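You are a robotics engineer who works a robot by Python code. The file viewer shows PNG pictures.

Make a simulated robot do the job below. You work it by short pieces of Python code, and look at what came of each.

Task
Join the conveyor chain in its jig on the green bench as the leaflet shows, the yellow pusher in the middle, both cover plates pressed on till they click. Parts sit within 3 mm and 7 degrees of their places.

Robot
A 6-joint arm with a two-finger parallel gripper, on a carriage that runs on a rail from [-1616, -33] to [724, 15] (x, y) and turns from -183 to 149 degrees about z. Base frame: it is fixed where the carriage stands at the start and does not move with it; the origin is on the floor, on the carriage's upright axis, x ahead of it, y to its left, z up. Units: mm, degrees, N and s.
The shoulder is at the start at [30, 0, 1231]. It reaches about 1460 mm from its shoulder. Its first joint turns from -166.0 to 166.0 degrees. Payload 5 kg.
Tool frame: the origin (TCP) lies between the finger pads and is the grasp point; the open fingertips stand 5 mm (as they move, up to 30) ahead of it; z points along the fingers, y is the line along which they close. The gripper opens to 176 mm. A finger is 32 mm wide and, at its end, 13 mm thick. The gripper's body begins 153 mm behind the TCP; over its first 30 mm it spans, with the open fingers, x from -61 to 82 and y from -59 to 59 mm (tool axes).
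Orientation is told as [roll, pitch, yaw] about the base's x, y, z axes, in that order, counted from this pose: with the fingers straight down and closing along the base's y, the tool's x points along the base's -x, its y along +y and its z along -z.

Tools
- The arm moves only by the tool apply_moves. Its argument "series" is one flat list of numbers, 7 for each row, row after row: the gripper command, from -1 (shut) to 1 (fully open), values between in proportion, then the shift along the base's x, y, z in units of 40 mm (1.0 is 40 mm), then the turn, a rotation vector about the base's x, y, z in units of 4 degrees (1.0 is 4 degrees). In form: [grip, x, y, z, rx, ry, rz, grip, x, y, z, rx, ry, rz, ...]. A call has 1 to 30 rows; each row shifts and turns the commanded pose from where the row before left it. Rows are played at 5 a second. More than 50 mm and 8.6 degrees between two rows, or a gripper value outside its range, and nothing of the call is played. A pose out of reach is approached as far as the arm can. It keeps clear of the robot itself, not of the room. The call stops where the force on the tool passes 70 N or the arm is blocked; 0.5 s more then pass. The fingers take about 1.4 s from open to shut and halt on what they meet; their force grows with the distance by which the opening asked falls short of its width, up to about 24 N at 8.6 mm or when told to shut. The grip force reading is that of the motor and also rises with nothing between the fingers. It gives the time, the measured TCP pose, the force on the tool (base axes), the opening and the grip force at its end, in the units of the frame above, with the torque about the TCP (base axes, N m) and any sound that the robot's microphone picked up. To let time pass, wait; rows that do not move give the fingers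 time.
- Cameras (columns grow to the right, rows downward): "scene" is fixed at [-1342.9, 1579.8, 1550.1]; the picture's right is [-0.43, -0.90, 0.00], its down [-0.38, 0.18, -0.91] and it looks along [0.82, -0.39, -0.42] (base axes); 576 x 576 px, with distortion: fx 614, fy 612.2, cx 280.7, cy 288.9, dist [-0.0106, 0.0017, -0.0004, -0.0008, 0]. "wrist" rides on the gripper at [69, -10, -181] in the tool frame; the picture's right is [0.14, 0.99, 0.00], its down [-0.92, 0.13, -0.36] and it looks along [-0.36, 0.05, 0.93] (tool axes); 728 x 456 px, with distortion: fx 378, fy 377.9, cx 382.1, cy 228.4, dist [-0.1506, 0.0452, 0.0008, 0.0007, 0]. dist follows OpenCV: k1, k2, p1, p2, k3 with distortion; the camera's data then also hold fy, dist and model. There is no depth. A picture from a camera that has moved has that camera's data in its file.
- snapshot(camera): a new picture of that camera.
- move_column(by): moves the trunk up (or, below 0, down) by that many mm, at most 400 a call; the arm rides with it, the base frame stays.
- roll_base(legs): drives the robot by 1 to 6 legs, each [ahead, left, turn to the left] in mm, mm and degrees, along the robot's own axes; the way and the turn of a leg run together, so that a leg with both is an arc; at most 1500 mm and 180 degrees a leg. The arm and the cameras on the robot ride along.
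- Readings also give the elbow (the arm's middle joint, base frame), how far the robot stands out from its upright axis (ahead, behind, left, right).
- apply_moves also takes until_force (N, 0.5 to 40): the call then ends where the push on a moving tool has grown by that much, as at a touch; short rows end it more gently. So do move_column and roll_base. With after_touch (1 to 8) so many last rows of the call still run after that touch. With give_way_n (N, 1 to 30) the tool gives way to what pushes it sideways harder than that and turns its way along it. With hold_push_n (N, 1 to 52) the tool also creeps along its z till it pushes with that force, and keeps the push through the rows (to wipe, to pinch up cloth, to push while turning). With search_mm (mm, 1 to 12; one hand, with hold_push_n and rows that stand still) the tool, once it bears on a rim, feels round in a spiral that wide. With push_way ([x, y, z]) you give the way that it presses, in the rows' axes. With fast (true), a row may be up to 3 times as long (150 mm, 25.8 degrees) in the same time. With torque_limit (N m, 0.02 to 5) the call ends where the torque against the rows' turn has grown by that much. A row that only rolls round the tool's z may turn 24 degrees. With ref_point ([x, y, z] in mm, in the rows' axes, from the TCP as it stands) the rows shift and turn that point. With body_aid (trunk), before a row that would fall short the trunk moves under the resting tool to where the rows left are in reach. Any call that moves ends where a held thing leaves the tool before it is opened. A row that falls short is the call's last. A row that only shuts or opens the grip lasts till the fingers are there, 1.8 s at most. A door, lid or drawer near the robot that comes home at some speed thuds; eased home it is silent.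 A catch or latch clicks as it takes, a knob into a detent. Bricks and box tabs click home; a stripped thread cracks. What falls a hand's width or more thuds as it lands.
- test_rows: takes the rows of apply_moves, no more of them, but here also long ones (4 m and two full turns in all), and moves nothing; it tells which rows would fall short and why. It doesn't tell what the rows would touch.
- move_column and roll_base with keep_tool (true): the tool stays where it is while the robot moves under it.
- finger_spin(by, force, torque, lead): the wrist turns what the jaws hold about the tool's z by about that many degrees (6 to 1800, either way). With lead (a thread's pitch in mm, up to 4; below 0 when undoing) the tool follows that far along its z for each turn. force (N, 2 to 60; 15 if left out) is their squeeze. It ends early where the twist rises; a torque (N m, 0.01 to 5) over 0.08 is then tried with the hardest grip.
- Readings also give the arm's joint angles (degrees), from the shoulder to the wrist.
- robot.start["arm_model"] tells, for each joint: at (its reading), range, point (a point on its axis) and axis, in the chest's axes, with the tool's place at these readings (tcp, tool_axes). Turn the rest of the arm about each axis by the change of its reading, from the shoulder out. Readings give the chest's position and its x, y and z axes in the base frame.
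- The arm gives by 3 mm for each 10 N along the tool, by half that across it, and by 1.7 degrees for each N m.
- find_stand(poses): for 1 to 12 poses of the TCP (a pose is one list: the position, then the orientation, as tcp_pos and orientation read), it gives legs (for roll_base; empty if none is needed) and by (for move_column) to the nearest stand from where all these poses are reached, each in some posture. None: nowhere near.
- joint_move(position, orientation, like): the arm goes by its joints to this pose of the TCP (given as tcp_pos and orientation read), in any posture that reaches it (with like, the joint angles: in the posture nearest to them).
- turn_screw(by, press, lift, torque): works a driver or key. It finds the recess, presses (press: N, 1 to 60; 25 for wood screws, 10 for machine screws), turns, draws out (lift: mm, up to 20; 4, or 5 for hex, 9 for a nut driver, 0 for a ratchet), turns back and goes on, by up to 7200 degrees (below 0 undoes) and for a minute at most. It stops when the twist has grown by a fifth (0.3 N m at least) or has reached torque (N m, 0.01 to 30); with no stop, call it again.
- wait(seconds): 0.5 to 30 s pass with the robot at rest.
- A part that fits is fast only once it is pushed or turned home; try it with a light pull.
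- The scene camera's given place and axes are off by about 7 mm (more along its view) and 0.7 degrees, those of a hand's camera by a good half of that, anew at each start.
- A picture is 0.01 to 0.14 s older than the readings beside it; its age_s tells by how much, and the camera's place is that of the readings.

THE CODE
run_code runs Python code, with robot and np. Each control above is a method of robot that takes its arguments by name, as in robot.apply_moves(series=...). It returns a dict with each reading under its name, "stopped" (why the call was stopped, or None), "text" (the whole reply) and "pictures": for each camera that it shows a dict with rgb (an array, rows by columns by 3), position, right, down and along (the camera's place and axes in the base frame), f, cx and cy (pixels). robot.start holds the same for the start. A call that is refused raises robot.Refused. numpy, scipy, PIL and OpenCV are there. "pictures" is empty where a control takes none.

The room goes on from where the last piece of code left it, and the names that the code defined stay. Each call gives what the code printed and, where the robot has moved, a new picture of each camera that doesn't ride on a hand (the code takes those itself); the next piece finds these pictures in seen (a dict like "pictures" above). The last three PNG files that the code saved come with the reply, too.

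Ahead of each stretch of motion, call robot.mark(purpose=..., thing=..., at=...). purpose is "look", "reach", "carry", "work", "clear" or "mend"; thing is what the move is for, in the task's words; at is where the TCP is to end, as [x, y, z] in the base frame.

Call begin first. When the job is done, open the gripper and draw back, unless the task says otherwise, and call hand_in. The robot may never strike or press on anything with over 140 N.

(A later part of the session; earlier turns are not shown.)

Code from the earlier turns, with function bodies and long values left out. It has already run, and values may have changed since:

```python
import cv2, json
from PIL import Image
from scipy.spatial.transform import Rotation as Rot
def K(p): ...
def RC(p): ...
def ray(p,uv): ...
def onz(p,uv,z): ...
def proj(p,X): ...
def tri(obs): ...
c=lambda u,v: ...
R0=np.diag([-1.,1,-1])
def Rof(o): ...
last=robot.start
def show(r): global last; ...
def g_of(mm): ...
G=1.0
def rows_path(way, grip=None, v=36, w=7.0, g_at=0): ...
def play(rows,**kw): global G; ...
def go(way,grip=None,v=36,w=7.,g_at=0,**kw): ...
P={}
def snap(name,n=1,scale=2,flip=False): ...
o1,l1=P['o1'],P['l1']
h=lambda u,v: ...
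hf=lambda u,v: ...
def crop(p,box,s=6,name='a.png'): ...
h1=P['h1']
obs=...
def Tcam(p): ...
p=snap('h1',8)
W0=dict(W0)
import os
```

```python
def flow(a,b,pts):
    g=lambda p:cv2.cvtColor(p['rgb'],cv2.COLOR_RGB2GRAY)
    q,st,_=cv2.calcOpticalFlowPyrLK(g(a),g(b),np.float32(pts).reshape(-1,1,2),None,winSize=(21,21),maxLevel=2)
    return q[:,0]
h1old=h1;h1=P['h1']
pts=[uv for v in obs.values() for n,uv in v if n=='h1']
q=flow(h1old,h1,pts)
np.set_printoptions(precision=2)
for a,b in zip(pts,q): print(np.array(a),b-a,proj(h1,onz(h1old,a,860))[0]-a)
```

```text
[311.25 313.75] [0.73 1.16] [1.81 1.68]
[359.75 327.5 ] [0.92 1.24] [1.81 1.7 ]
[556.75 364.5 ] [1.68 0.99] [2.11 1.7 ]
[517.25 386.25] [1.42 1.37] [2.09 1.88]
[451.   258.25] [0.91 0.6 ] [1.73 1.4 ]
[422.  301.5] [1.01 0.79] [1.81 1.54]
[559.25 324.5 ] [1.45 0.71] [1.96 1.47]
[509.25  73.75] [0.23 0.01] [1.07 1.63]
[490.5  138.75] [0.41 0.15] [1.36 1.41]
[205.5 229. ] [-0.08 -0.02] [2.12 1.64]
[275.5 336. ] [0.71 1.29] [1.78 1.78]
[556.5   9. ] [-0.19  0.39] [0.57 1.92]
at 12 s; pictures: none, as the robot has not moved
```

```python
def ortho(p,c,z,size=(200,120),res=0.2,ang=0,name=None,grid=10):
    nx,ny=int(size[0]/res),int(size[1]/res)
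    a,b=np.meshgrid((np.arange(nx)-nx/2)*res,-(np.arange(ny)-ny/2)*res)
    ca,sa=np.cos(np.radians(ang)),np.sin(np.radians(ang))
    X=np.stack([c[0]+ca*a-sa*b,c[1]+sa*a+ca*b,np.full_like(a,z)],-1).reshape(-1,3)
    uv=projf(p['position'],RC(p),X).astype(np.float32).reshape(ny,nx,2)
    im=cv2.remap(p['rgb'],uv[...,0],uv[...,1],cv2.INTER_CUBIC)
    if grid:
        for g in np.arange(-500,501,grid):
            x=int(nx/2+g/res);y=int(ny/2-g/res)
            if 0<=x<nx: cv2.line(im,(x,0),(x,12),(255,255,0),1);cv2.putText(im,str(g),(x-12,26),0,.4,(255,255,0))
            if 0<=y<ny: cv2.line(im,(0,y),(12,y),(255,255,0),1);cv2.putText(im,str(g),(14,y+4),0,.4,(255,255,0))
    if name: Image.fromarray(im).save(name)
    return im
def projf(o,R,X):
    c=(np.atleast_2d(X)-o)@R;x=c[:,0]/c[:,2];y=c[:,1]/c[:,2];r2=x*x+y*y
    k=1-0.1506*r2+0.0452*r2*r2;p1,p2=0.0008,0.0007
    return np.stack([378*(x*k+2*p1*x*y+p2*(r2+2*x*x))+382.1,377.9*(y*k+p1*(r2+2*y*y)+2*p2*x*y)+228.4],-1)
cb=lambda u,v:(520+u/4-.5,v/4-.5)
for q in [(358,329),(470,273),(560,617),(454,660),(483,765),(584,714),(640,990),(548,1032)]: print(onz(h1,cb(*q),866))
ortho(h1,(1040,-332),866,(360,110),0.25,1.5,'a.png')
ca=lambda u,v:(320+u/10-.5,140+v/10-.5)
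a,b=onz(h1old,ca(160,325),854),onz(h1old,ca(1038,393),854);print(a,b,np.linalg.norm(a-b),np.degrees(np.arctan2(*(b-a)[1::-1])))
_=ortho(h1,(a+b)/2,854,(100,50),0.1,np.degrees(np.arctan2(*(b-a)[1::-1])),'b.png')
```

```text
[ 957.14 -357.71  866.  ]
[ 956.55 -332.38  866.  ]
[1033.81 -331.25  866.  ]
[1032.22 -356.62  866.  ]
[1058.68 -355.92  866.  ]
[1057.98 -330.62  866.  ]
[1133.56 -330.13  866.  ]
[1133.27 -354.6   866.  ]
[ 929.21 -588.52  854.  ] [ 968.36 -524.83  854.  ] 74.75990692366244 58.42584557910223
at 12 s; pictures: a.png, b.png
```

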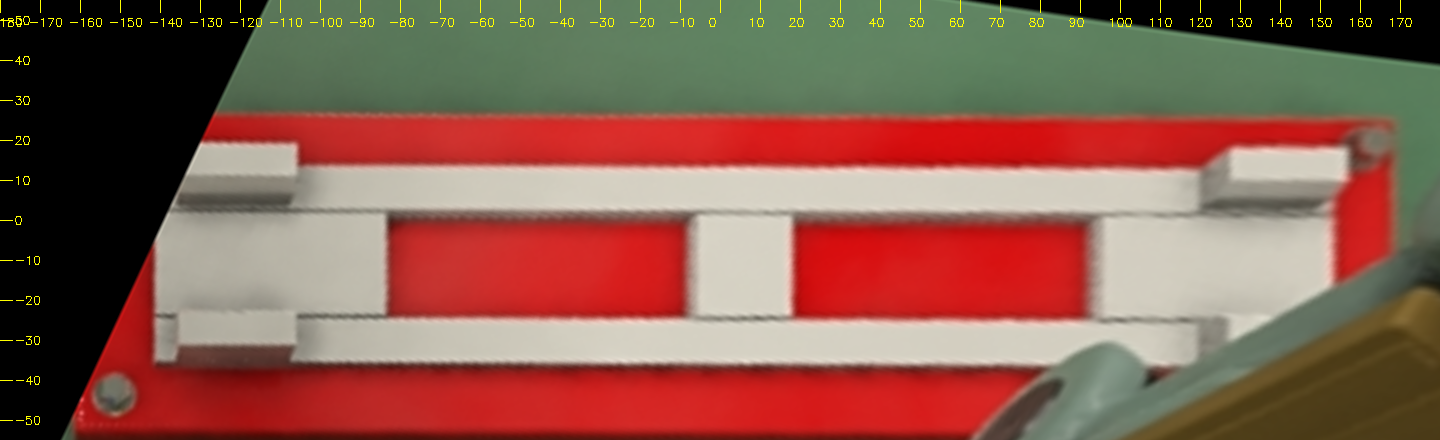

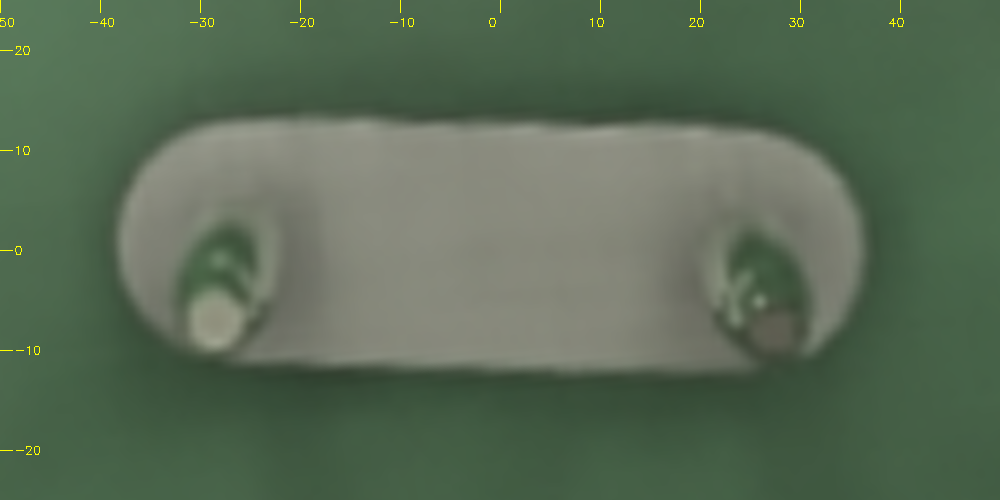

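```python
def cropg(p,box,s=8,name=None,pts=None,step=10,gamma=1):
    im=np.array(Image.fromarray(p['rgb']).crop(box).resize(((box[2]-box[0])*s,(box[3]-box[1])*s),Image.BICUBIC))
    im=(255*(im/255.)**gamma).astype(np.uint8)
    for u in range(box[0],box[2]):
        if u%step==0: x=int((u-box[0]+.5)*s);cv2.line(im,(x,0),(x,10),(255,255,0));cv2.putText(im,str(u),(x-12,22),0,.4,(255,255,0))
    for v in range(box[1],box[3]):
        if v%step==0: y=int((v-box[1]+.5)*s);cv2.line(im,(0,y),(10,y),(255,255,0));cv2.putText(im,str(v),(12,y+4),0,.4,(255,255,0))
    if pts is not None:
        for u,v in pts:
            if abs(u)<5000 and abs(v)<5000: cv2.circle(im,(int((u-box[0]+.5)*s),int((v-box[1]+.5)*s)),1,(0,255,255),-1)
    if name: Image.fromarray(im).save(name)
    return im
tc0=np.array([69.3,-10.2,-181.]);Rc0=Rot.from_rotvec([-17.48,-15.14,81.06],degrees=True).as_matrix()
pp=projf(tc0,Rc0,np.array([[x,y,z] for x in(-16,16) for y in (-87.9,87.9) for z in (5,-32)]));print(pp)
A=cropg(o1,(140,160,220,270),8,None,pp);B=cropg(o1,(525,208,605,318),8,None,pp)
Image.fromarray(np.hstack([A,B])).save('a.png')
```

```text
[[218.95 231.15]
 [187.6  261.01]
 [532.48 270.88]
 [559.83 306.5 ]
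 [218.24 174.  ]
 [183.93 194.01]
 [548.82 218.25]
 [581.64 246.05]]
at 12 s; pictures: a.png
```

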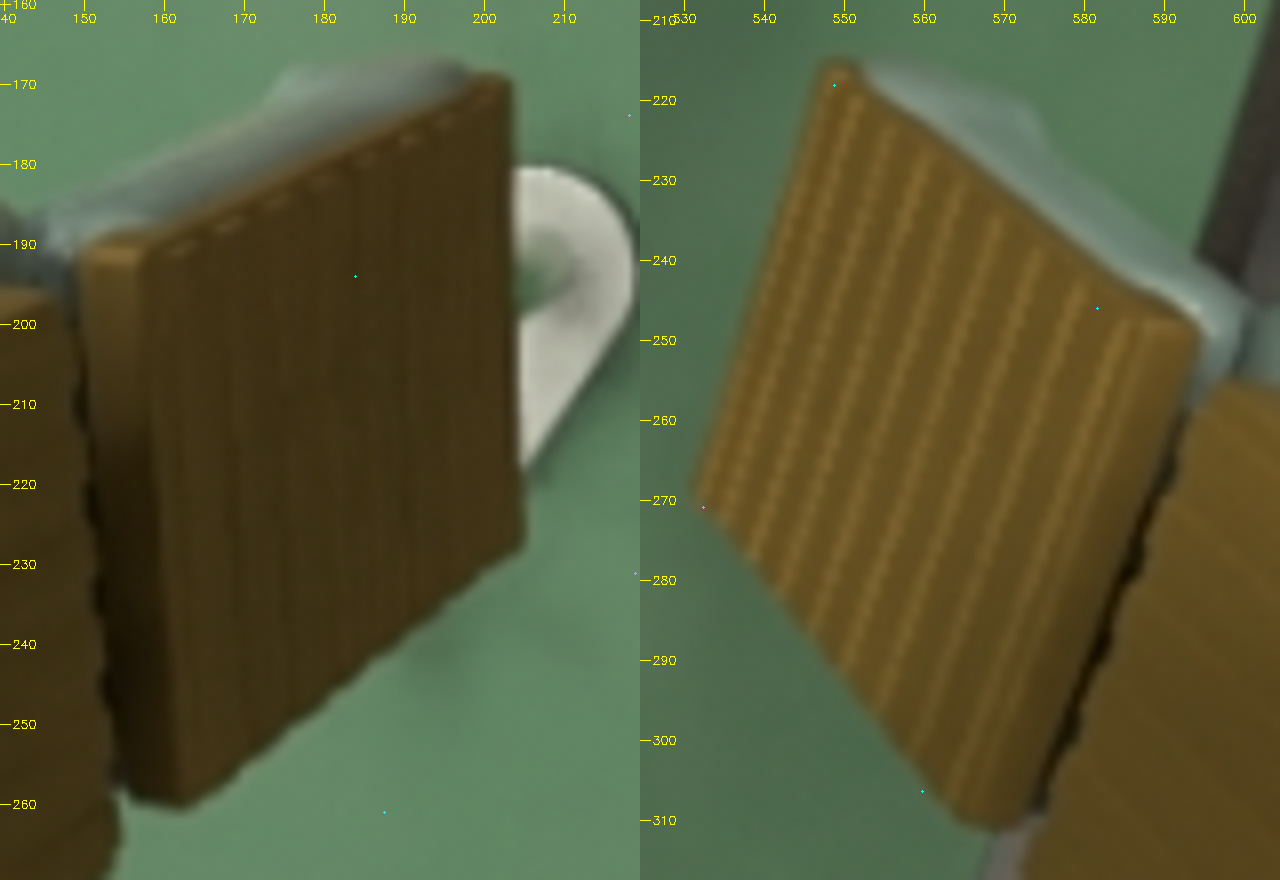

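```python
from scipy.optimize import least_squares
P['h1a']=h1old
for k,v in obs.items():
    for i,(n,uv) in enumerate(list(v)):
        if n=='h1': v[i]=('h1a',uv); v.append(('h1',tuple(flow(h1old,h1,[uv])[0])))
obs['lf1']=obs['lf1'][:2]
obs['lf2']=[('o1',h(561,721)),('l1',hf(1017,750))]+obs['lf2'][2:]
pads=[dict(op=175.8,uv=[(203.3,168.5),(205.5,228),(547.3,214.2),(530.5,270)]),dict(op=175.8,uv=[(157.5,189.5),(163,261.5),(585.5,246.5),(563.5,311)])]
zgroup={'c1a':'c','c1b':'c','c2a':'c','c2b':'c','r1a':'r','r1b':'r','r2b':'r','pa':'r','pb':'r'}
def tool_read(p):
    Rt=RC(p)@Rc0.T; t=p['position']-Rt@tc0
    return t,Rt
def BA(verbose=True):
    names=sorted({n for v in obs.values() for n,_ in v});L=list(obs)
    X0=np.array([tri([(P[n],uv) for n,uv in obs[k]])[0] for k in L])
    TR={n:tool_read(P[n]) for n in names}
    def un(x):
        tc=tc0+x[:3];Rc=Rot.from_rotvec(x[3:6],degrees=True).as_matrix()@Rc0
        T={};i=6
        for n in names:
            t,Rt=TR[n];T[n]=(t+x[i:i+3],Rot.from_rotvec(x[i+3:i+6],degrees=True).as_matrix()@Rt);i+=6
        X=X0+x[i:i+3*len(L)].reshape(-1,3);i+=3*len(L)
        return tc,Rc,T,X,x[i:]
    def res(x):
        tc,Rc,T,X,e=un(x);r=[]
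        for k,Xk in zip(L,X):
            for n,uv in obs[k]:
                t,Rt=T[n];r+=list((projf(t+Rt@tc,Rt@Rc,Xk)[0]-uv)/0.4)
        for j,pd in enumerate(pads):
            w=16+e[0];g=pd['op']/2+e[1+2*j];z=e[2+2*j]
            r+=list((projf(tc,Rc,np.array([[w,-g,z],[-w,-g,z],[w,g,z],[-w,g,z]]))-pd['uv']).ravel()/0.7)+[e[1+2*j]/1.5]
        r+=[e[0]/.5]+list(x[:3]/2.5)+list(x[3:6]/.3)
        for j,n in enumerate(names):
            d=x[6+6*j:12+6*j];t,Rt=T[n];t0,Rt0=TR[n]
            r+=list((t+Rt@tc0-t0-Rt0@tc0)/.7)+list(d[3:]/.12)+list((t-P[n]['tcp'])/.9)
        for g in set(zgroup.values()):
            z=np.array([X[L.index(k),2] for k in L if zgroup.get(k)==g]);r+=list((z-z.mean())/.2)
        return np.array(r)
    s=least_squares(res,np.zeros(6+6*len(names)+3*len(L)+1+2*len(pads)),loss='soft_l1',f_scale=2)
    tc,Rc,T,X,e=un(s.x);sd=np.sqrt(np.diag(np.linalg.inv(s.jac.T@s.jac)))
    if verbose:
        print('cost',s.cost,len(s.fun)-len(s.x),'he',s.x[:6],'sd',sd[:6],'pads',e)
        for j,n in enumerate(names):print(n,s.x[6+6*j:12+6*j])
        for k,Xk in zip(L,X):print(k,Xk)
    return tc,Rc,T,dict(zip(L,X))
tc,Rc,T,X=BA()
```

```text
cost 17.470283591497125 73 he [-3.55  5.69  2.76  0.17 -0.13  0.01] sd [0.84 0.51 1.69 0.12 0.17 0.08] pads [  0.06  -0.33   0.39   0.78 -39.56]
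h1 [ 1.15 -0.23 -0.24  0.01 -0.06  0.  ]
h1a [ 0.1  -0.49  0.1  -0.04  0.01  0.01]
l1 [-0.9   0.41 -0.15  0.01  0.04 -0.05]
o1 [ 0.09  1.09  0.1   0.03  0.01 -0.02]
c1a [1047.1  -678.42  856.1 ]
c1b [1082.69 -643.28  856.16]
c2a [1227.18 -477.72  856.16]
c2b [1236.31 -526.77  856.08]
r1a [1043.59 -531.48  872.92]
r1b [1072.21 -572.22  872.95]
r2b [1159.1  -464.02  873.  ]
pa [ 923.93 -432.19  873.  ]
pb [ 962.86 -463.36  872.94]
lf1 [ 890.5  -719.12  858.99]
lf2 [1048.64 -719.07  866.34]
b1 [ 896.73 -379.75  865.67]
at 12 s; pictures: none, as the robot has not moved
```

```python
from scipy.ndimage import map_coordinates, gaussian_filter
def cam(n):
    p=P[n]
    if n in T: t,Rt=T[n]
    else:
        t,Rt=tool_read(p); t=(t+p['tcp'])/2
    R=Rt@Rc;q=dict(p);q.update(position=t+Rt@tc,right=R[:,0],down=R[:,1],along=R[:,2],t=t,Rt=Rt);return q
def stadium(L=50,r=12,n=12):
    pts=[];nr=[]
    for s_ in (1,-1):
        for a in np.linspace(-80,80,n):
            d=np.array([np.cos(np.radians(a)),np.sin(np.radians(a))])*s_;pts.append(np.array([s_*L/2,0])+r*d);nr.append(d)
        for x in np.linspace(-L/2,L/2,n): pts.append([x,s_*r]);nr.append([0,s_])
    return np.array(pts,float),np.array(nr,float)
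def place(pts,c,th,z):
    ca,sa=np.cos(np.radians(th)),np.sin(np.radians(th))
    return np.c_[c[0]+ca*pts[:,0]-sa*pts[:,1],c[1]+sa*pts[:,0]+ca*pts[:,1],np.zeros(len(pts))+z]
def edges(img,uv,nv,rng=2.5):
    # strongest fall of img along nv
    ts=np.arange(-rng-.5,rng+.51,.1);tv=nv[:,::-1]*[1,-1]
    pr=np.mean([map_coordinates(img,[(uv[:,1]+k*tv[:,1])[:,None]+nv[:,1:2]*ts,(uv[:,0]+k*tv[:,0])[:,None]+nv[:,0:1]*ts],order=3,mode='nearest') for k in(-1,0,1)],0)
    g=pr[:,:-10]-pr[:,10:];i=g.argmax(1);gm=g.max(1);ok=(i>0)&(i<g.shape[1]-1)&(uv[:,0]>3)&(uv[:,0]<724)&(uv[:,1]>3)&(uv[:,1]<452)
    return uv+nv*ts[5:-5][i][:,None],gm*ok
def fit_st(p,c,th,z,chan=(1,-.3,0),free=True,L=50,r=12,gmin=4,keep=None,dbg=None):
    img=p['rgb'].astype(float)@np.array(chan,float);o,R=p['position'],RC(p);x=np.array([c[0],c[1],th,L,r],float)
    def mod(x,d=0):
        a,b=stadium(x[3],x[4]);return projf(o,R,place(a+d*b,x[:2],x[2],z))
    for rng in (5,3,2,1.5):
        uv=mod(x);nv=mod(x,.1)-uv;nv/=np.linalg.norm(nv,axis=1)[:,None]
        e,g=edges(img,uv,nv,rng);ok=g>gmin
        if keep is not None: ok&=keep(*stadium(x[3],x[4]))
        s=least_squares(lambda y:np.r_[((mod(y)-e)*nv).sum(1)[ok],(y[3:]-[L,r])*(.01 if free else 30)],x,loss='soft_l1',f_scale=.25);x=s.x
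    if dbg:
        m=uv.mean(0).astype(int);w=int(np.abs(uv-m).max()+15);cropg(p,(m[0]-w,m[1]-w,m[0]+w,m[1]+w),max(2,450//w),dbg,mod(x))
    return x,round(float(np.median(np.abs(s.fun))),2),int(ok.sum())
for n in('h1','h1a'):
    print(n,fit_st(cam(n),(954,-554),58,856))
    p=cam(n);a,b=onz(p,h(592,103),856),onz(p,h(684,8),856)
    print(n,fit_st(p,(a+b)/2,np.degrees(np.arctan2(*(b-a)[1::-1])),856))
for n in('h1','h1a','o1'):
    print(n,fit_st(cam(n),(1065,-661),44.6,856),fit_st(cam(n),(1231.7,-502),-79.5,856))
pc=np.array([onz(cam('h1a'),cb(*q),866) for q in [(358,329),(470,273),(560,617),(454,660),(483,765),(584,714),(640,990),(548,1032)]]);print(pc,pc[:4].mean(0),pc[4:].mean(0))
```

```text
h1 (array([ 954.39, -555.41,   57.3 ,   49.29,   12.02]), 0.12, 47)
h1 (array([ 828.83, -544.13,  107.33,   49.51,   11.86]), 0.04, 36)
h1a (array([ 954.41, -555.46,   57.32,   49.29,   12.04]), 0.09, 48)
h1a (array([ 828.97, -544.  ,  107.34,   49.64,   11.85]), 0.09, 36)
h1 (array([1065.14, -660.9 ,   44.44,   49.43,   12.1 ]), 0.09, 48) (array([1232.04, -502.09,  -79.49,   49.18,   12.18]), 0.09, 48)
h1a (array([1065.13, -660.85,   44.49,   49.38,   12.08]), 0.01, 48) (array([1232.01, -502.13,  -79.43,   49.19,   12.19]), 0.09, 48)
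o1 (array([1064.97, -661.2 ,   44.43,   49.78,   12.01]), 0.02, 48) (array([1231.9 , -502.42,  -79.45,   49.52,   12.07]), 0.09, 48)
[[ 963.8  -358.26  866.  ]
 [ 963.12 -333.37  866.  ]
 [1039.63 -331.67  866.  ]
 [1038.19 -356.67  866.  ]
 [1064.48 -355.79  866.  ]
 [1063.63 -330.87  866.  ]
 [1138.9  -329.81  866.  ]
 [1138.79 -353.98  866.  ]] [1001.19 -344.99  866.  ] [1101.45 -342.61  866.  ]
at 12 s; pictures: none, as the robot has not moved
```

```python
CP=T['h1'][0].copy();CR=Rot.from_matrix(T['h1'][1]@R0)
def eul(Rt): return Rot.from_matrix(Rt@R0).as_euler('xyz',degrees=True)
print(CP,CR.as_euler('xyz',degrees=True))
def rows_path(way,grip=None,v=36,w=7.,g_at=0,still=1):
    p=CP.copy();R=CR;rows=[]
    for j,(q,o) in enumerate(way):
        q=np.array(q,float);R2=R if o is None else (o if isinstance(o,Rot) else Rof(o))
        rv=(R2*R.inv()).as_rotvec(degrees=True);d=q-p
        n=max(1,int(np.ceil(max(np.linalg.norm(d)/v,np.linalg.norm(rv)/w))))
        f=[1.]*n
        if j==len(way)-1 and n>1: f+=[.55,.2]
        f=np.array(f)/sum(f)
        for k in f: rows.append([G if (grip is None or len(rows)<g_at) else grip,*(d*k/40),*(rv*k/4)])
        p,R=q,R2
    rows+=[[G if grip is None else grip,0,0,0,0,0,0]]*still
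    return rows
def play(rows,**kw):
    global G,CP,CR
    for i in range(0,len(rows),30):
        r=show(robot.apply_moves(series=[float(x) for row in rows[i:i+30] for x in row],**kw))
        G=rows[i:i+30][-1][0]
        if r['stopped'] or 'hold_push_n' in kw or 'give_way_n' in kw:
            CP=np.array(r['tcp_pos'],float)
            if any(np.any(np.array(row[4:])!=0) for row in rows): CR=Rof(r['orientation'])
            break
        for row in rows[i:i+30]:
            CP=CP+np.array(row[1:4])*40;CR=Rot.from_rotvec(np.array(row[4:])*4.,degrees=True)*CR
    return r
robot.mark(purpose='reach',thing='first pin link',at=[954.4,-555.4,890])
go([((954.4,-555.4,925),(0,0,-32.7))],g_of(76),v=25,still=2)
snap('g1',8);print(CP,cam('g1')['t'],eul(cam('g1')['Rt']))
```

```text
[ 945.23 -553.3   987.02] [  0.05  -0.42 -35.03]
{'stopped': None, 'clock': 14.0, 'tcp_pos': [955.9, -552.3, 926.4], 'orientation': [0.0, 0.0, -32.4], 'ft_force': [-0.2, 0.5, 0.4], 'moment': [0.03, 0.01, 0.02], 'opening': 75.9, 'finger_force': 0.1}
   ['joint angles: [60.3, 40.9, 0.0, 121.0, 0.1, 18.1, -28.1]', "joints allow a turn about the tool's z of: [200.0, -140.0]"]
[ 954.4 -555.4  925. ] [ 955.55 -552.62  926.22] [ -0.06  -0.04 -32.57]
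at 14 s; pictures: scene, g1.png
```

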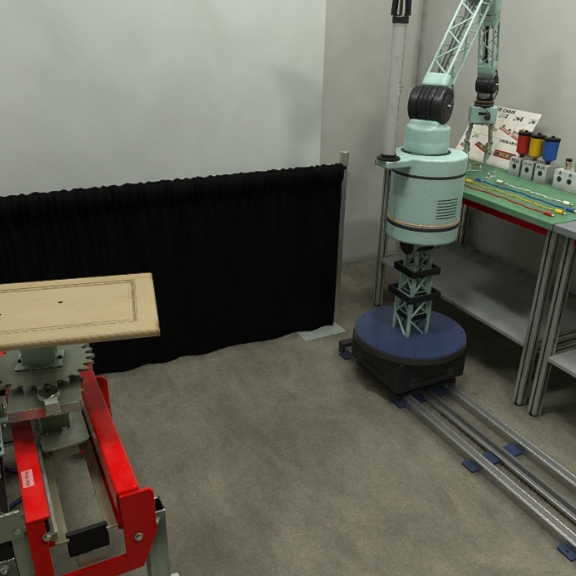

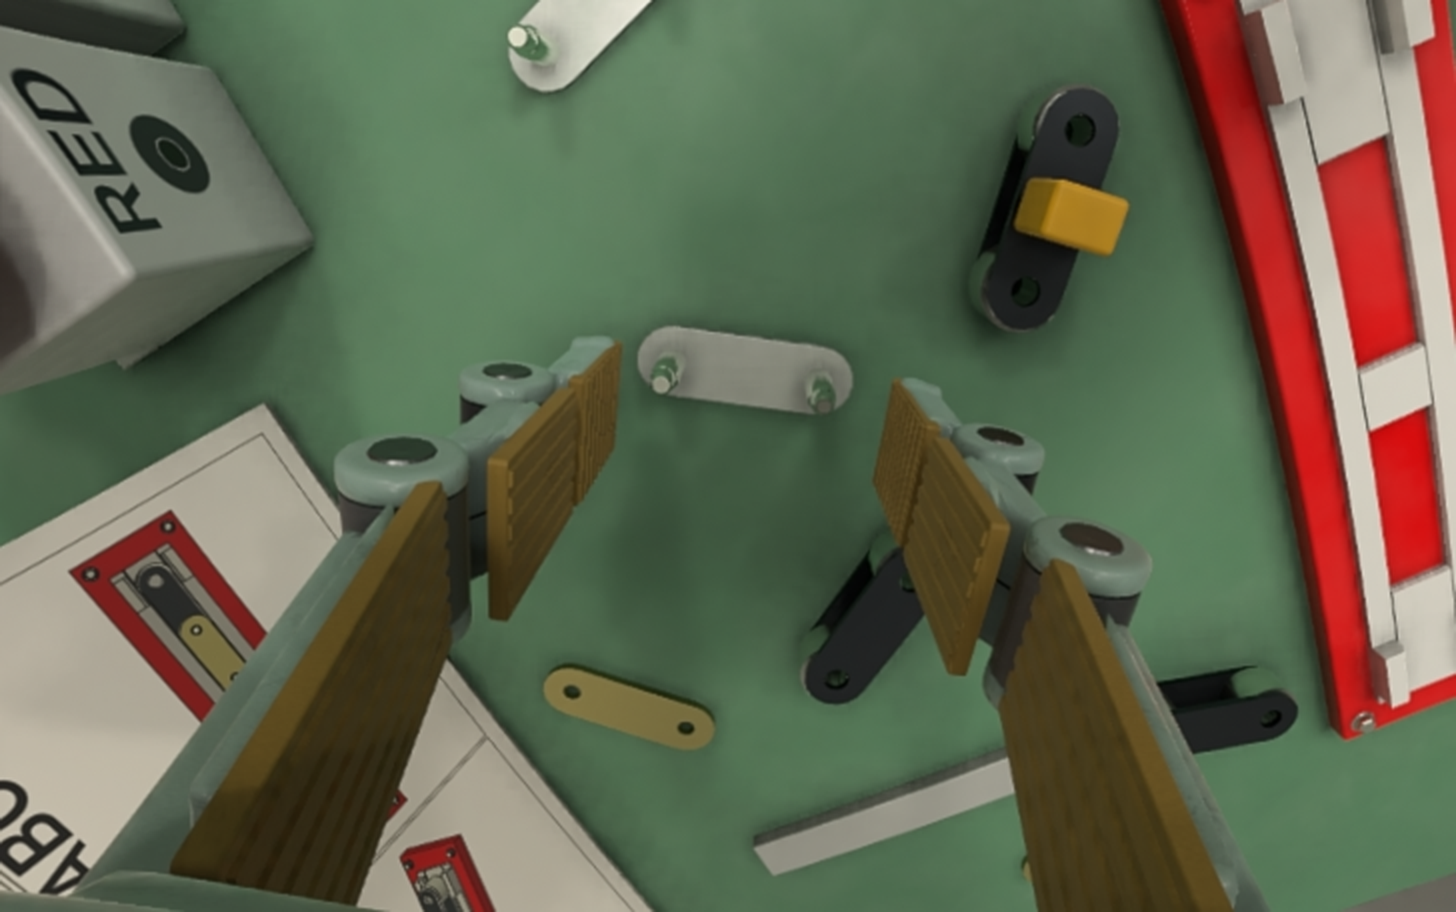

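```python
def addobs(n,**kw):
    for k,uv in kw.items(): obs[k]=[o for o in obs.get(k,[]) if o[0]!=n]+[(n,tuple(uv))]
def add_st(n,key,c,th,z,**kw):
    p=cam(n);x,e,m=fit_st(p,c,th,z,**kw);print(n,key,x,e,m)
    hl=(x[3]+2*x[4])/2*50/74
    uv=proj(p,place(np.array([[-hl,0],[hl,0]]),x[:2],x[2],z));addobs(n,**{key+'0':uv[0],key+'1':uv[1]});return x
addobs('g1',c1a=h(572,692),c1b=h(686,728),r1b=h(836.5,679.5),pa=h(1079.5,130.5),pb=h(1025,290.5),lf1=h(264,403),lf2=h(487,738),r2a=h(1271,717))
addobs('o1',r2a=h(882,188));zgroup['r2a']='r'
for n in('h1','h1a','g1'): add_st(n,'PB',(954.4,-555.4),57.3,856)
for n in('h1','h1a','g1','o1'): add_st(n,'C1',(1065,-661),44.5,856)
for n in('h1','h1a','o1'): add_st(n,'C2',(1232,-502.2),-79.5,856)
for k in('PB0','PB1','C10','C11','C20','C21'): zgroup[k]='c'
g1=P['g1']
A=cropg(g1,(270,160,330,260),9);B=cropg(g1,(425,180,485,280),9)
Image.fromarray(np.hstack([A,B])).save('a.png')
_=cropg(g1,(640,55,728,305),5,'b.png')
```

```text
h1 PB [ 954.38 -555.42   57.31   49.3    12.03] 0.12 47
h1a PB [ 954.4  -555.46   57.33   49.21   12.06] 0.1 48
g1 PB [ 954.19 -555.03   57.31   49.31   11.98] 0.1 48
h1 C1 [1065.14 -660.9    44.43   49.43   12.1 ] 0.09 48
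h1a C1 [1065.12 -660.84   44.49   49.37   12.08] 0.02 48
g1 C1 [1064.79 -660.58   44.1    49.41   12.15] 0.01 48
o1 C1 [1064.97 -661.2    44.42   49.75   12.02] 0.05 48
h1 C2 [1232.03 -502.09  -79.38   49.21   12.17] 0.09 48
h1a C2 [1232.   -502.14  -79.45   49.18   12.18] 0.09 48
o1 C2 [1231.9  -502.42  -79.42   49.51   12.07] 0.1 48
at 14 s; pictures: a.png, b.png
```

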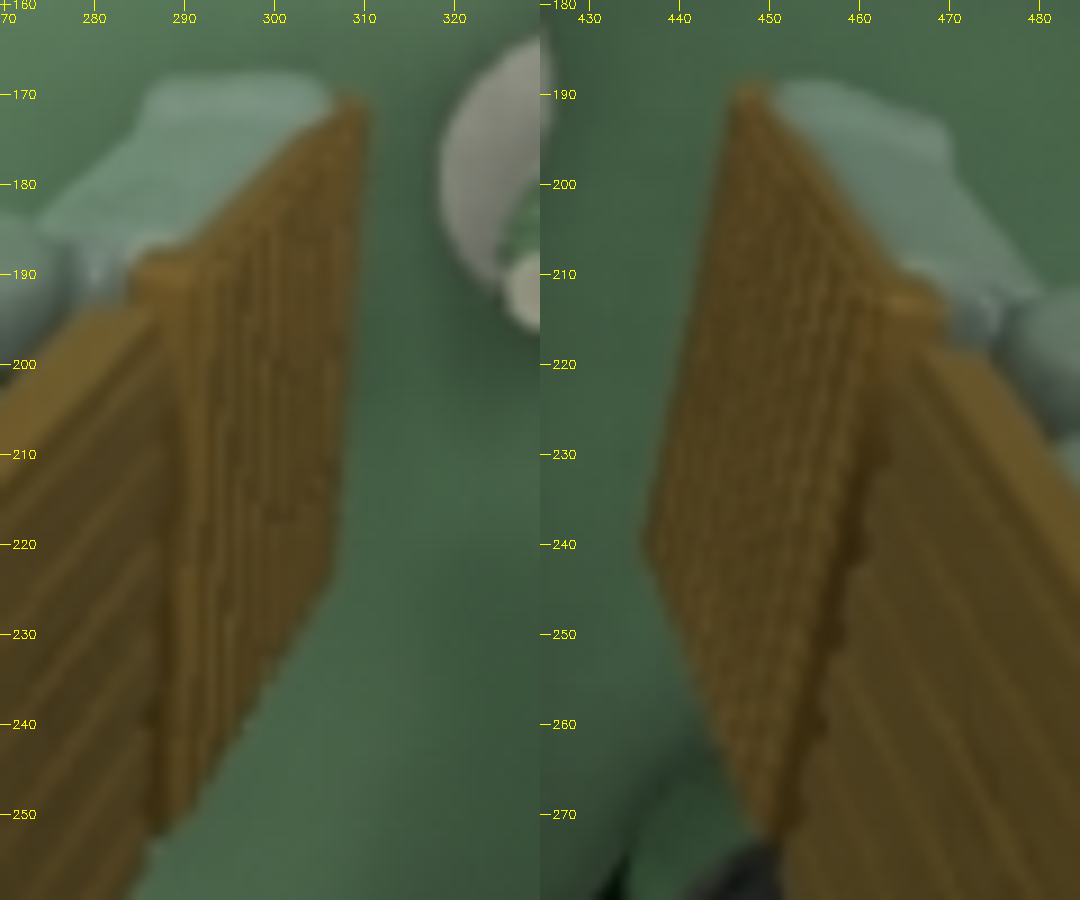

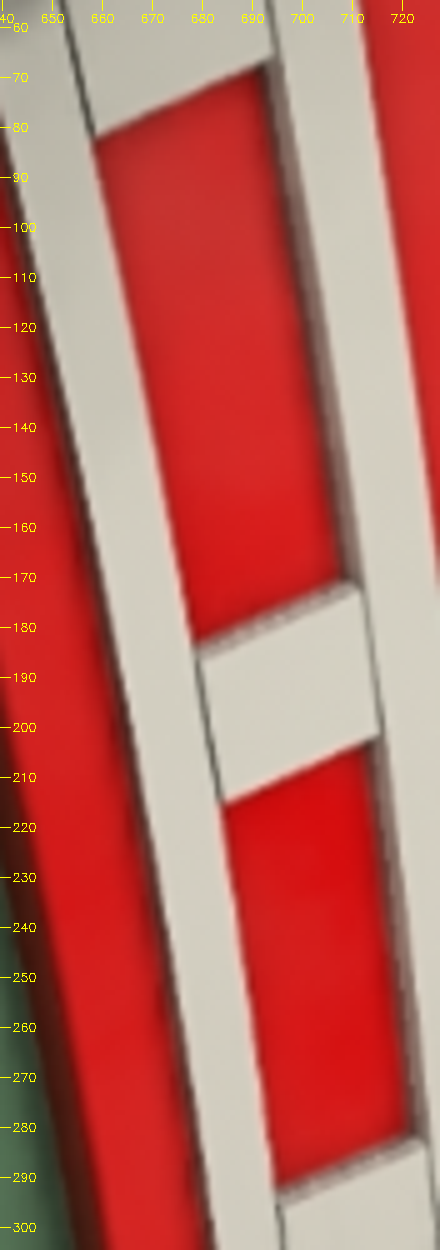

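```python
pads.append(dict(op=75.9,uv=[(310.8,170.3),(306.5,224),(445.8,188.7),(435.5,240.5)]))
cg=lambda u,v:(640+u/5-.5,55+v/5-.5)
JC=['J%d'%i for i in range(8)]
addobs('h1a',**dict(zip(JC,flow(P['h1'],P['h1a'],[cb(*q) for q in [(358,329),(470,273),(560,617),(455,664),(483,765),(584,714),(640,992),(548,1034)]]))))
addobs('g1',**dict(zip(JC,[cg(*q) for q in [(94,140),(277,55),(362,592),(197,661),(222,806),(382,734),(426,1147),(279,1205)]])))
for k in JC: zgroup[k]='j'
tc,Rc,T,X=BA()
print(T['g1'][0],eul(T['g1'][1]),(X['PB0']+X['PB1'])/2)
```

```text
cost 30.234408096800017 143 he [-3.52  5.55  2.65  0.14 -0.06  0.  ] sd [0.79 0.44 1.63 0.1  0.14 0.08] pads [  0.05  -0.02   0.98   1.04 -39.21  -0.15  25.05]
g1 [ 0.38  0.23  0.39 -0.03  0.01  0.03]
h1 [ 1.08 -0.19 -0.29  0.02 -0.07 -0.02]
h1a [ 0.03 -0.51  0.01 -0.01 -0.01 -0.  ]
l1 [-0.81  0.39 -0.26  0.02  0.02 -0.02]
o1 [ 0.09  1.14  0.09  0.03  0.01 -0.03]
c1a [1046.99 -678.35  855.46]
c1b [1082.63 -643.24  855.55]
c2a [1227.42 -477.42  855.56]
c2b [1236.52 -526.56  855.47]
r1a [1043.5  -531.26  872.37]
r1b [1072.25 -572.13  872.42]
r2b [1159.22 -463.7   872.46]
pa [ 923.7  -431.75  872.47]
pb [ 962.58 -462.92  872.39]
lf1 [ 889.09 -720.06  856.98]
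lf2 [1048.47 -719.22  865.17]
b1 [ 896.45 -379.21  865.3 ]
r2a [1172.95 -415.77  872.36]
PB0 [ 940.71 -576.06  855.52]
PB1 [ 967.51 -534.29  855.52]
C10 [1047.1  -678.21  855.52]
C11 [1082.74 -643.39  855.53]
C20 [1227.53 -477.5   855.53]
C21 [1236.63 -526.44  855.53]
J0 [ 962.58 -360.92  870.55]
J1 [ 961.82 -335.81  870.58]
J2 [1037.3  -334.54  870.59]
J3 [1037.   -359.6   870.58]
J4 [1061.12 -358.93  870.56]
J5 [1060.39 -333.9   870.58]
J6 [1135.24 -333.03  870.6 ]
J7 [1134.87 -357.49  870.58]
[ 955.58 -552.72  926.43] [ -0.09  -0.05 -32.55] [ 954.11 -555.18  855.52]
at 14 s; pictures: none, as the robot has not moved
```

```python
CP=T['g1'][0].copy()
go([((954.3,-554.8,889),None)],v=15,still=1)
play([[-1,0,0,0,0,0,0]]*2)
snap('g2',8);print(CP,cam('g2')['t'],eul(cam('g2')['Rt']))
```

```text
{'stopped': None, 'clock': 15.2, 'tcp_pos': [956.1, -553.4, 890.3], 'orientation': [0.1, 0.0, -32.4], 'ft_force': [-0.4, -0.5, 0.5], 'moment': [0.02, -0.03, 0.01], 'opening': 75.9, 'finger_force': 0.0}
   ['joint angles: [60.5, 44.2, 0.0, 120.9, 0.2, 14.9, -28.3]', "joints allow a turn about the tool's z of: [200.0, -140.0]"]
{'stopped': None, 'clock': 16.2, 'tcp_pos': [956.1, -553.4, 890.6], 'orientation': [0.1, 0.0, -32.4], 'ft_force': [0.4, 0.4, 0.3], 'moment': [0.03, 0.01, 0.02], 'opening': 58.8, 'finger_force': 23.5}
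   ['mean force: [0.29, 0.04, 0.17]', 'joint angles: [60.5, 44.2, 0.0, 120.9, 0.3, 15.0, -28.4]', "joints allow a turn about the tool's z of: [200.0, -140.0]"]
[ 954.3 -554.8  889. ] [ 955.52 -554.32  890.14] [  0.05   0.02 -32.57]
at 16 s; pictures: scene, g2.png
```

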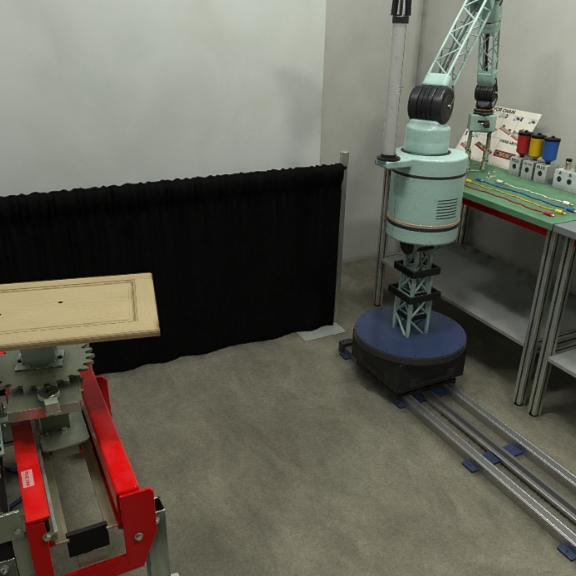

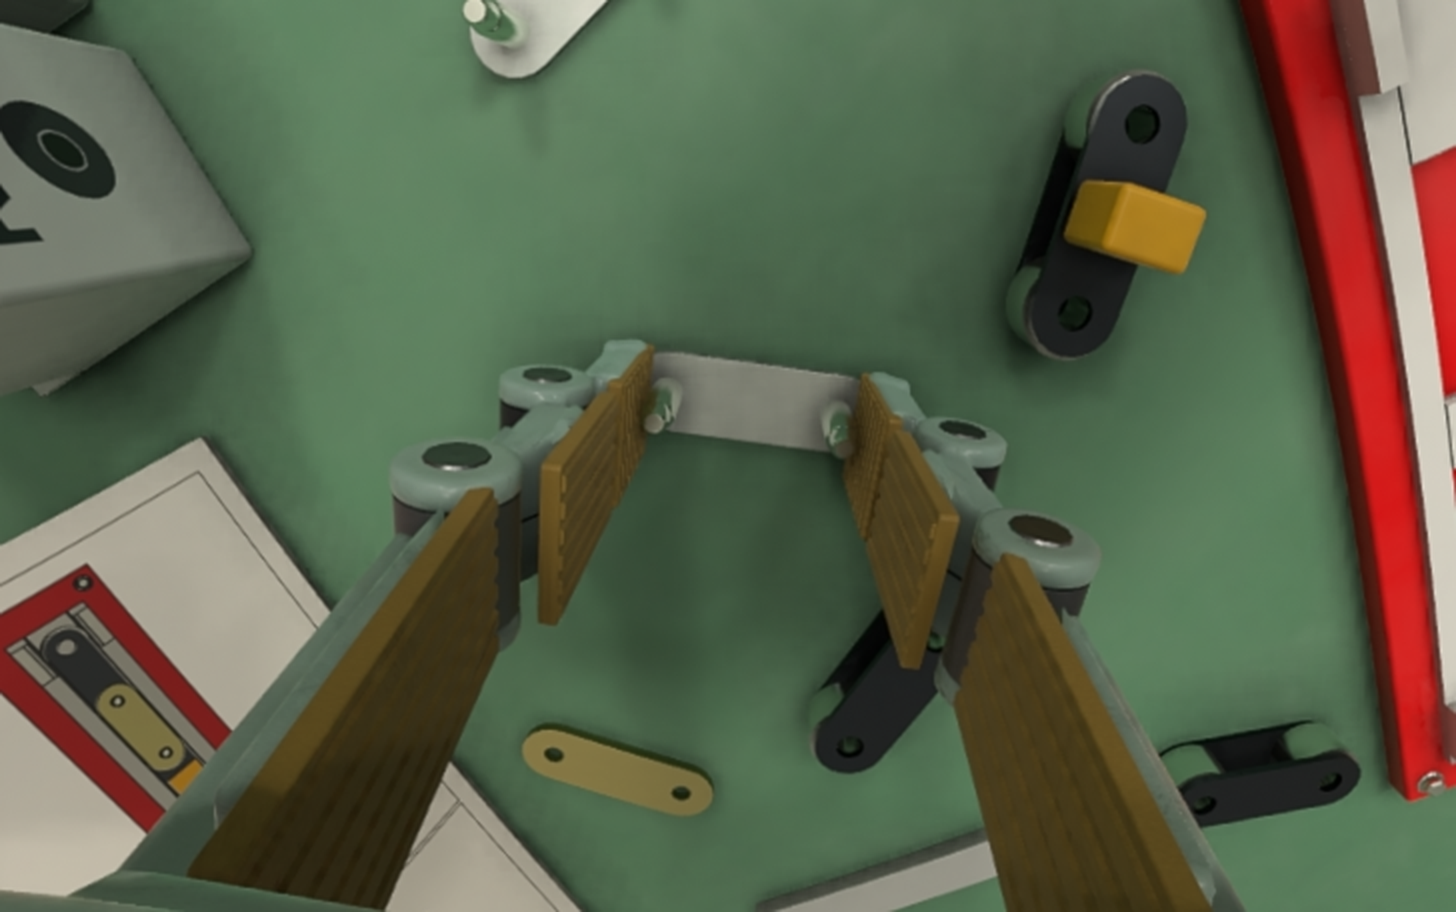

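```python
addobs('g2',c1a=h(553.5,754.5),c1b=h(681,793),r1b=h(849.5,746),pa=h(1142,124.5),pb=h(1075,313),lf1=h(201,437),lf2=h(460,802),r2a=h(1329.5,779),r2b=h(1202,802))
add_st('g2','C1',(1065,-661),44.5,855.5)
robot.mark(purpose='carry',thing='first pin link',at=[1098,-346,905])
go([((957,-552,925),None),((985,-520,958),(0,0,-45)),((1075,-395,950),(0,0,-89))],still=2)
snap('j1',8);print(CP,cam('j1')['t'],eul(cam('j1')['Rt']))
```

```text
g2 C1 [1065.66 -661.06   44.14   49.74   12.13] 0.08 48
{'stopped': 'stopped in row 11: the held thing left the tool; the commanded pose is now the measured one', 'clock': 18.7, 'tcp_pos': [1059.8, -414.3, 952.3], 'orientation': [-0.1, -0.2, -82.3], 'ft_force': [0.0, 0.3, 0.6], 'moment': [0.0, -0.01, 0.02], 'opening': 0.0, 'finger_force': 11.2}
   ['joint angles: [44.9, 36.8, 0.0, 126.8, -0.8, 16.3, 38.0]', "joints allow a turn about the tool's z of: [130.0, -210.0]", 'stopped in row 11: the held thing left the tool; the commanded pose is now the measured one']
[1059.8 -414.3  952.3] [1060.19 -414.83  952.31] [ -0.2   -0.12 -82.26]
at 19 s; pictures: scene, j1.png
```

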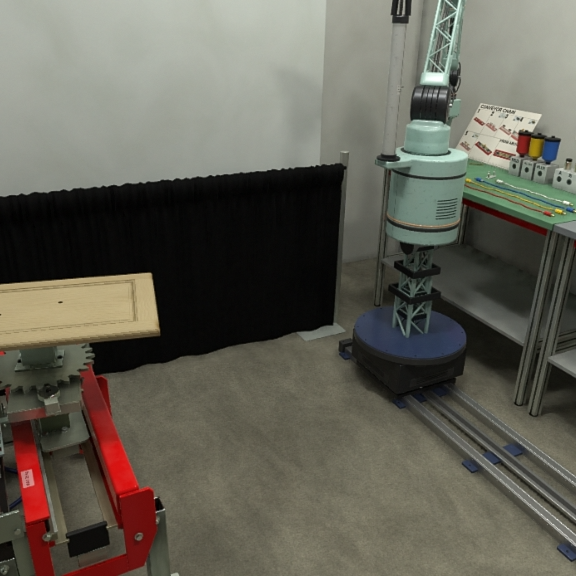

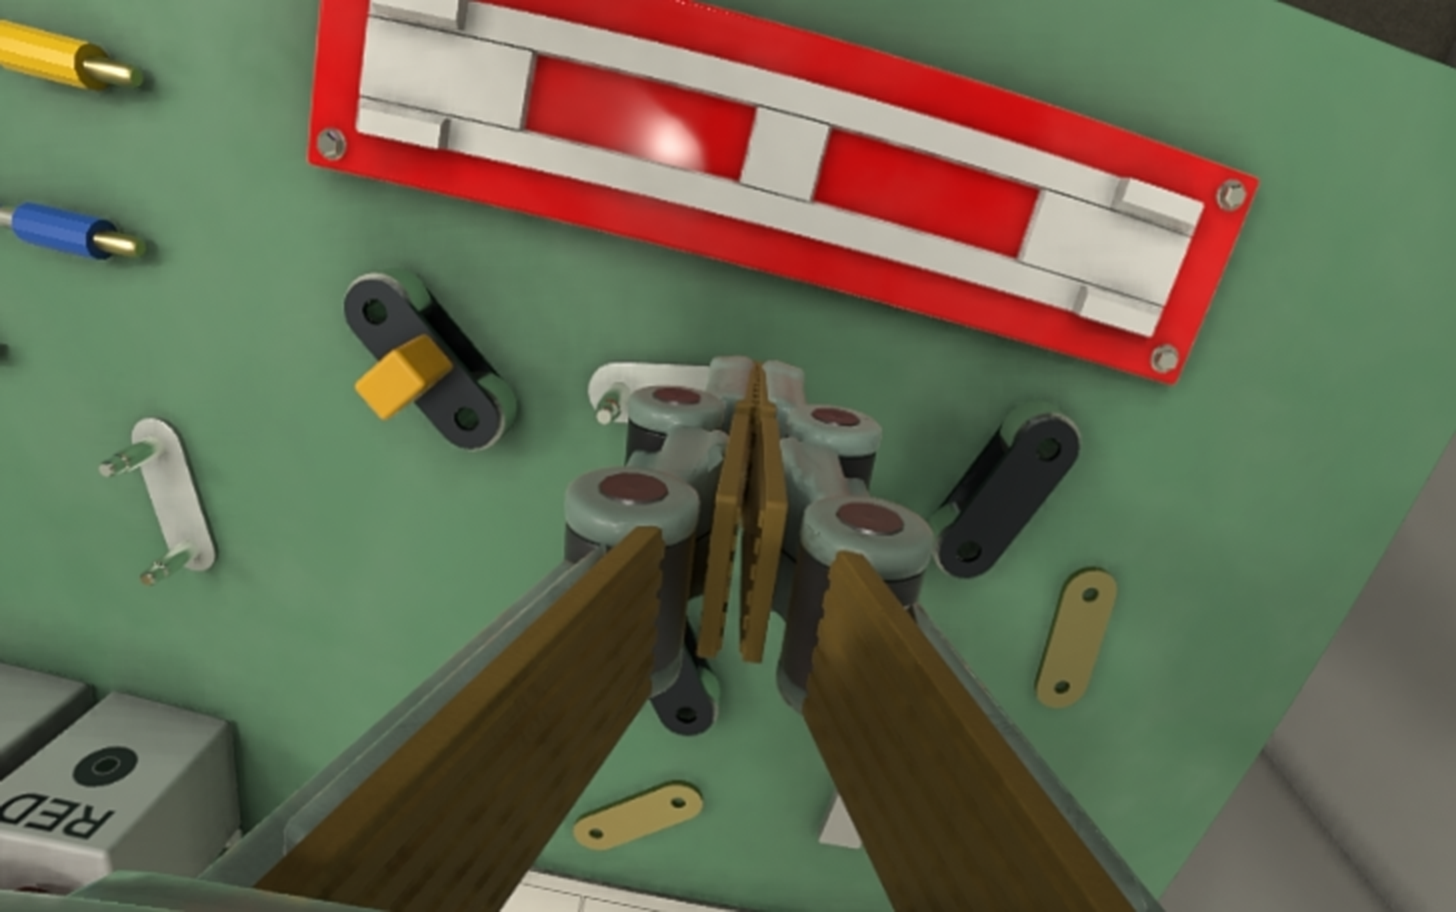

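```python
j1=snap('j1',16)
A=cropg(j1,(40,200,120,300),9);B=cropg(P['g2'],(225,0,305,100),9)
Image.fromarray(np.hstack([A,B])).save('a.png')
_=cropg(P['g2'],(295,160,465,260),8,'b.png',gamma=.7)
_=cropg(j1,(280,160,450,260),8,'c.png',gamma=.8)
```

```text
at 19 s; pictures: a.png, b.png, c.png
```

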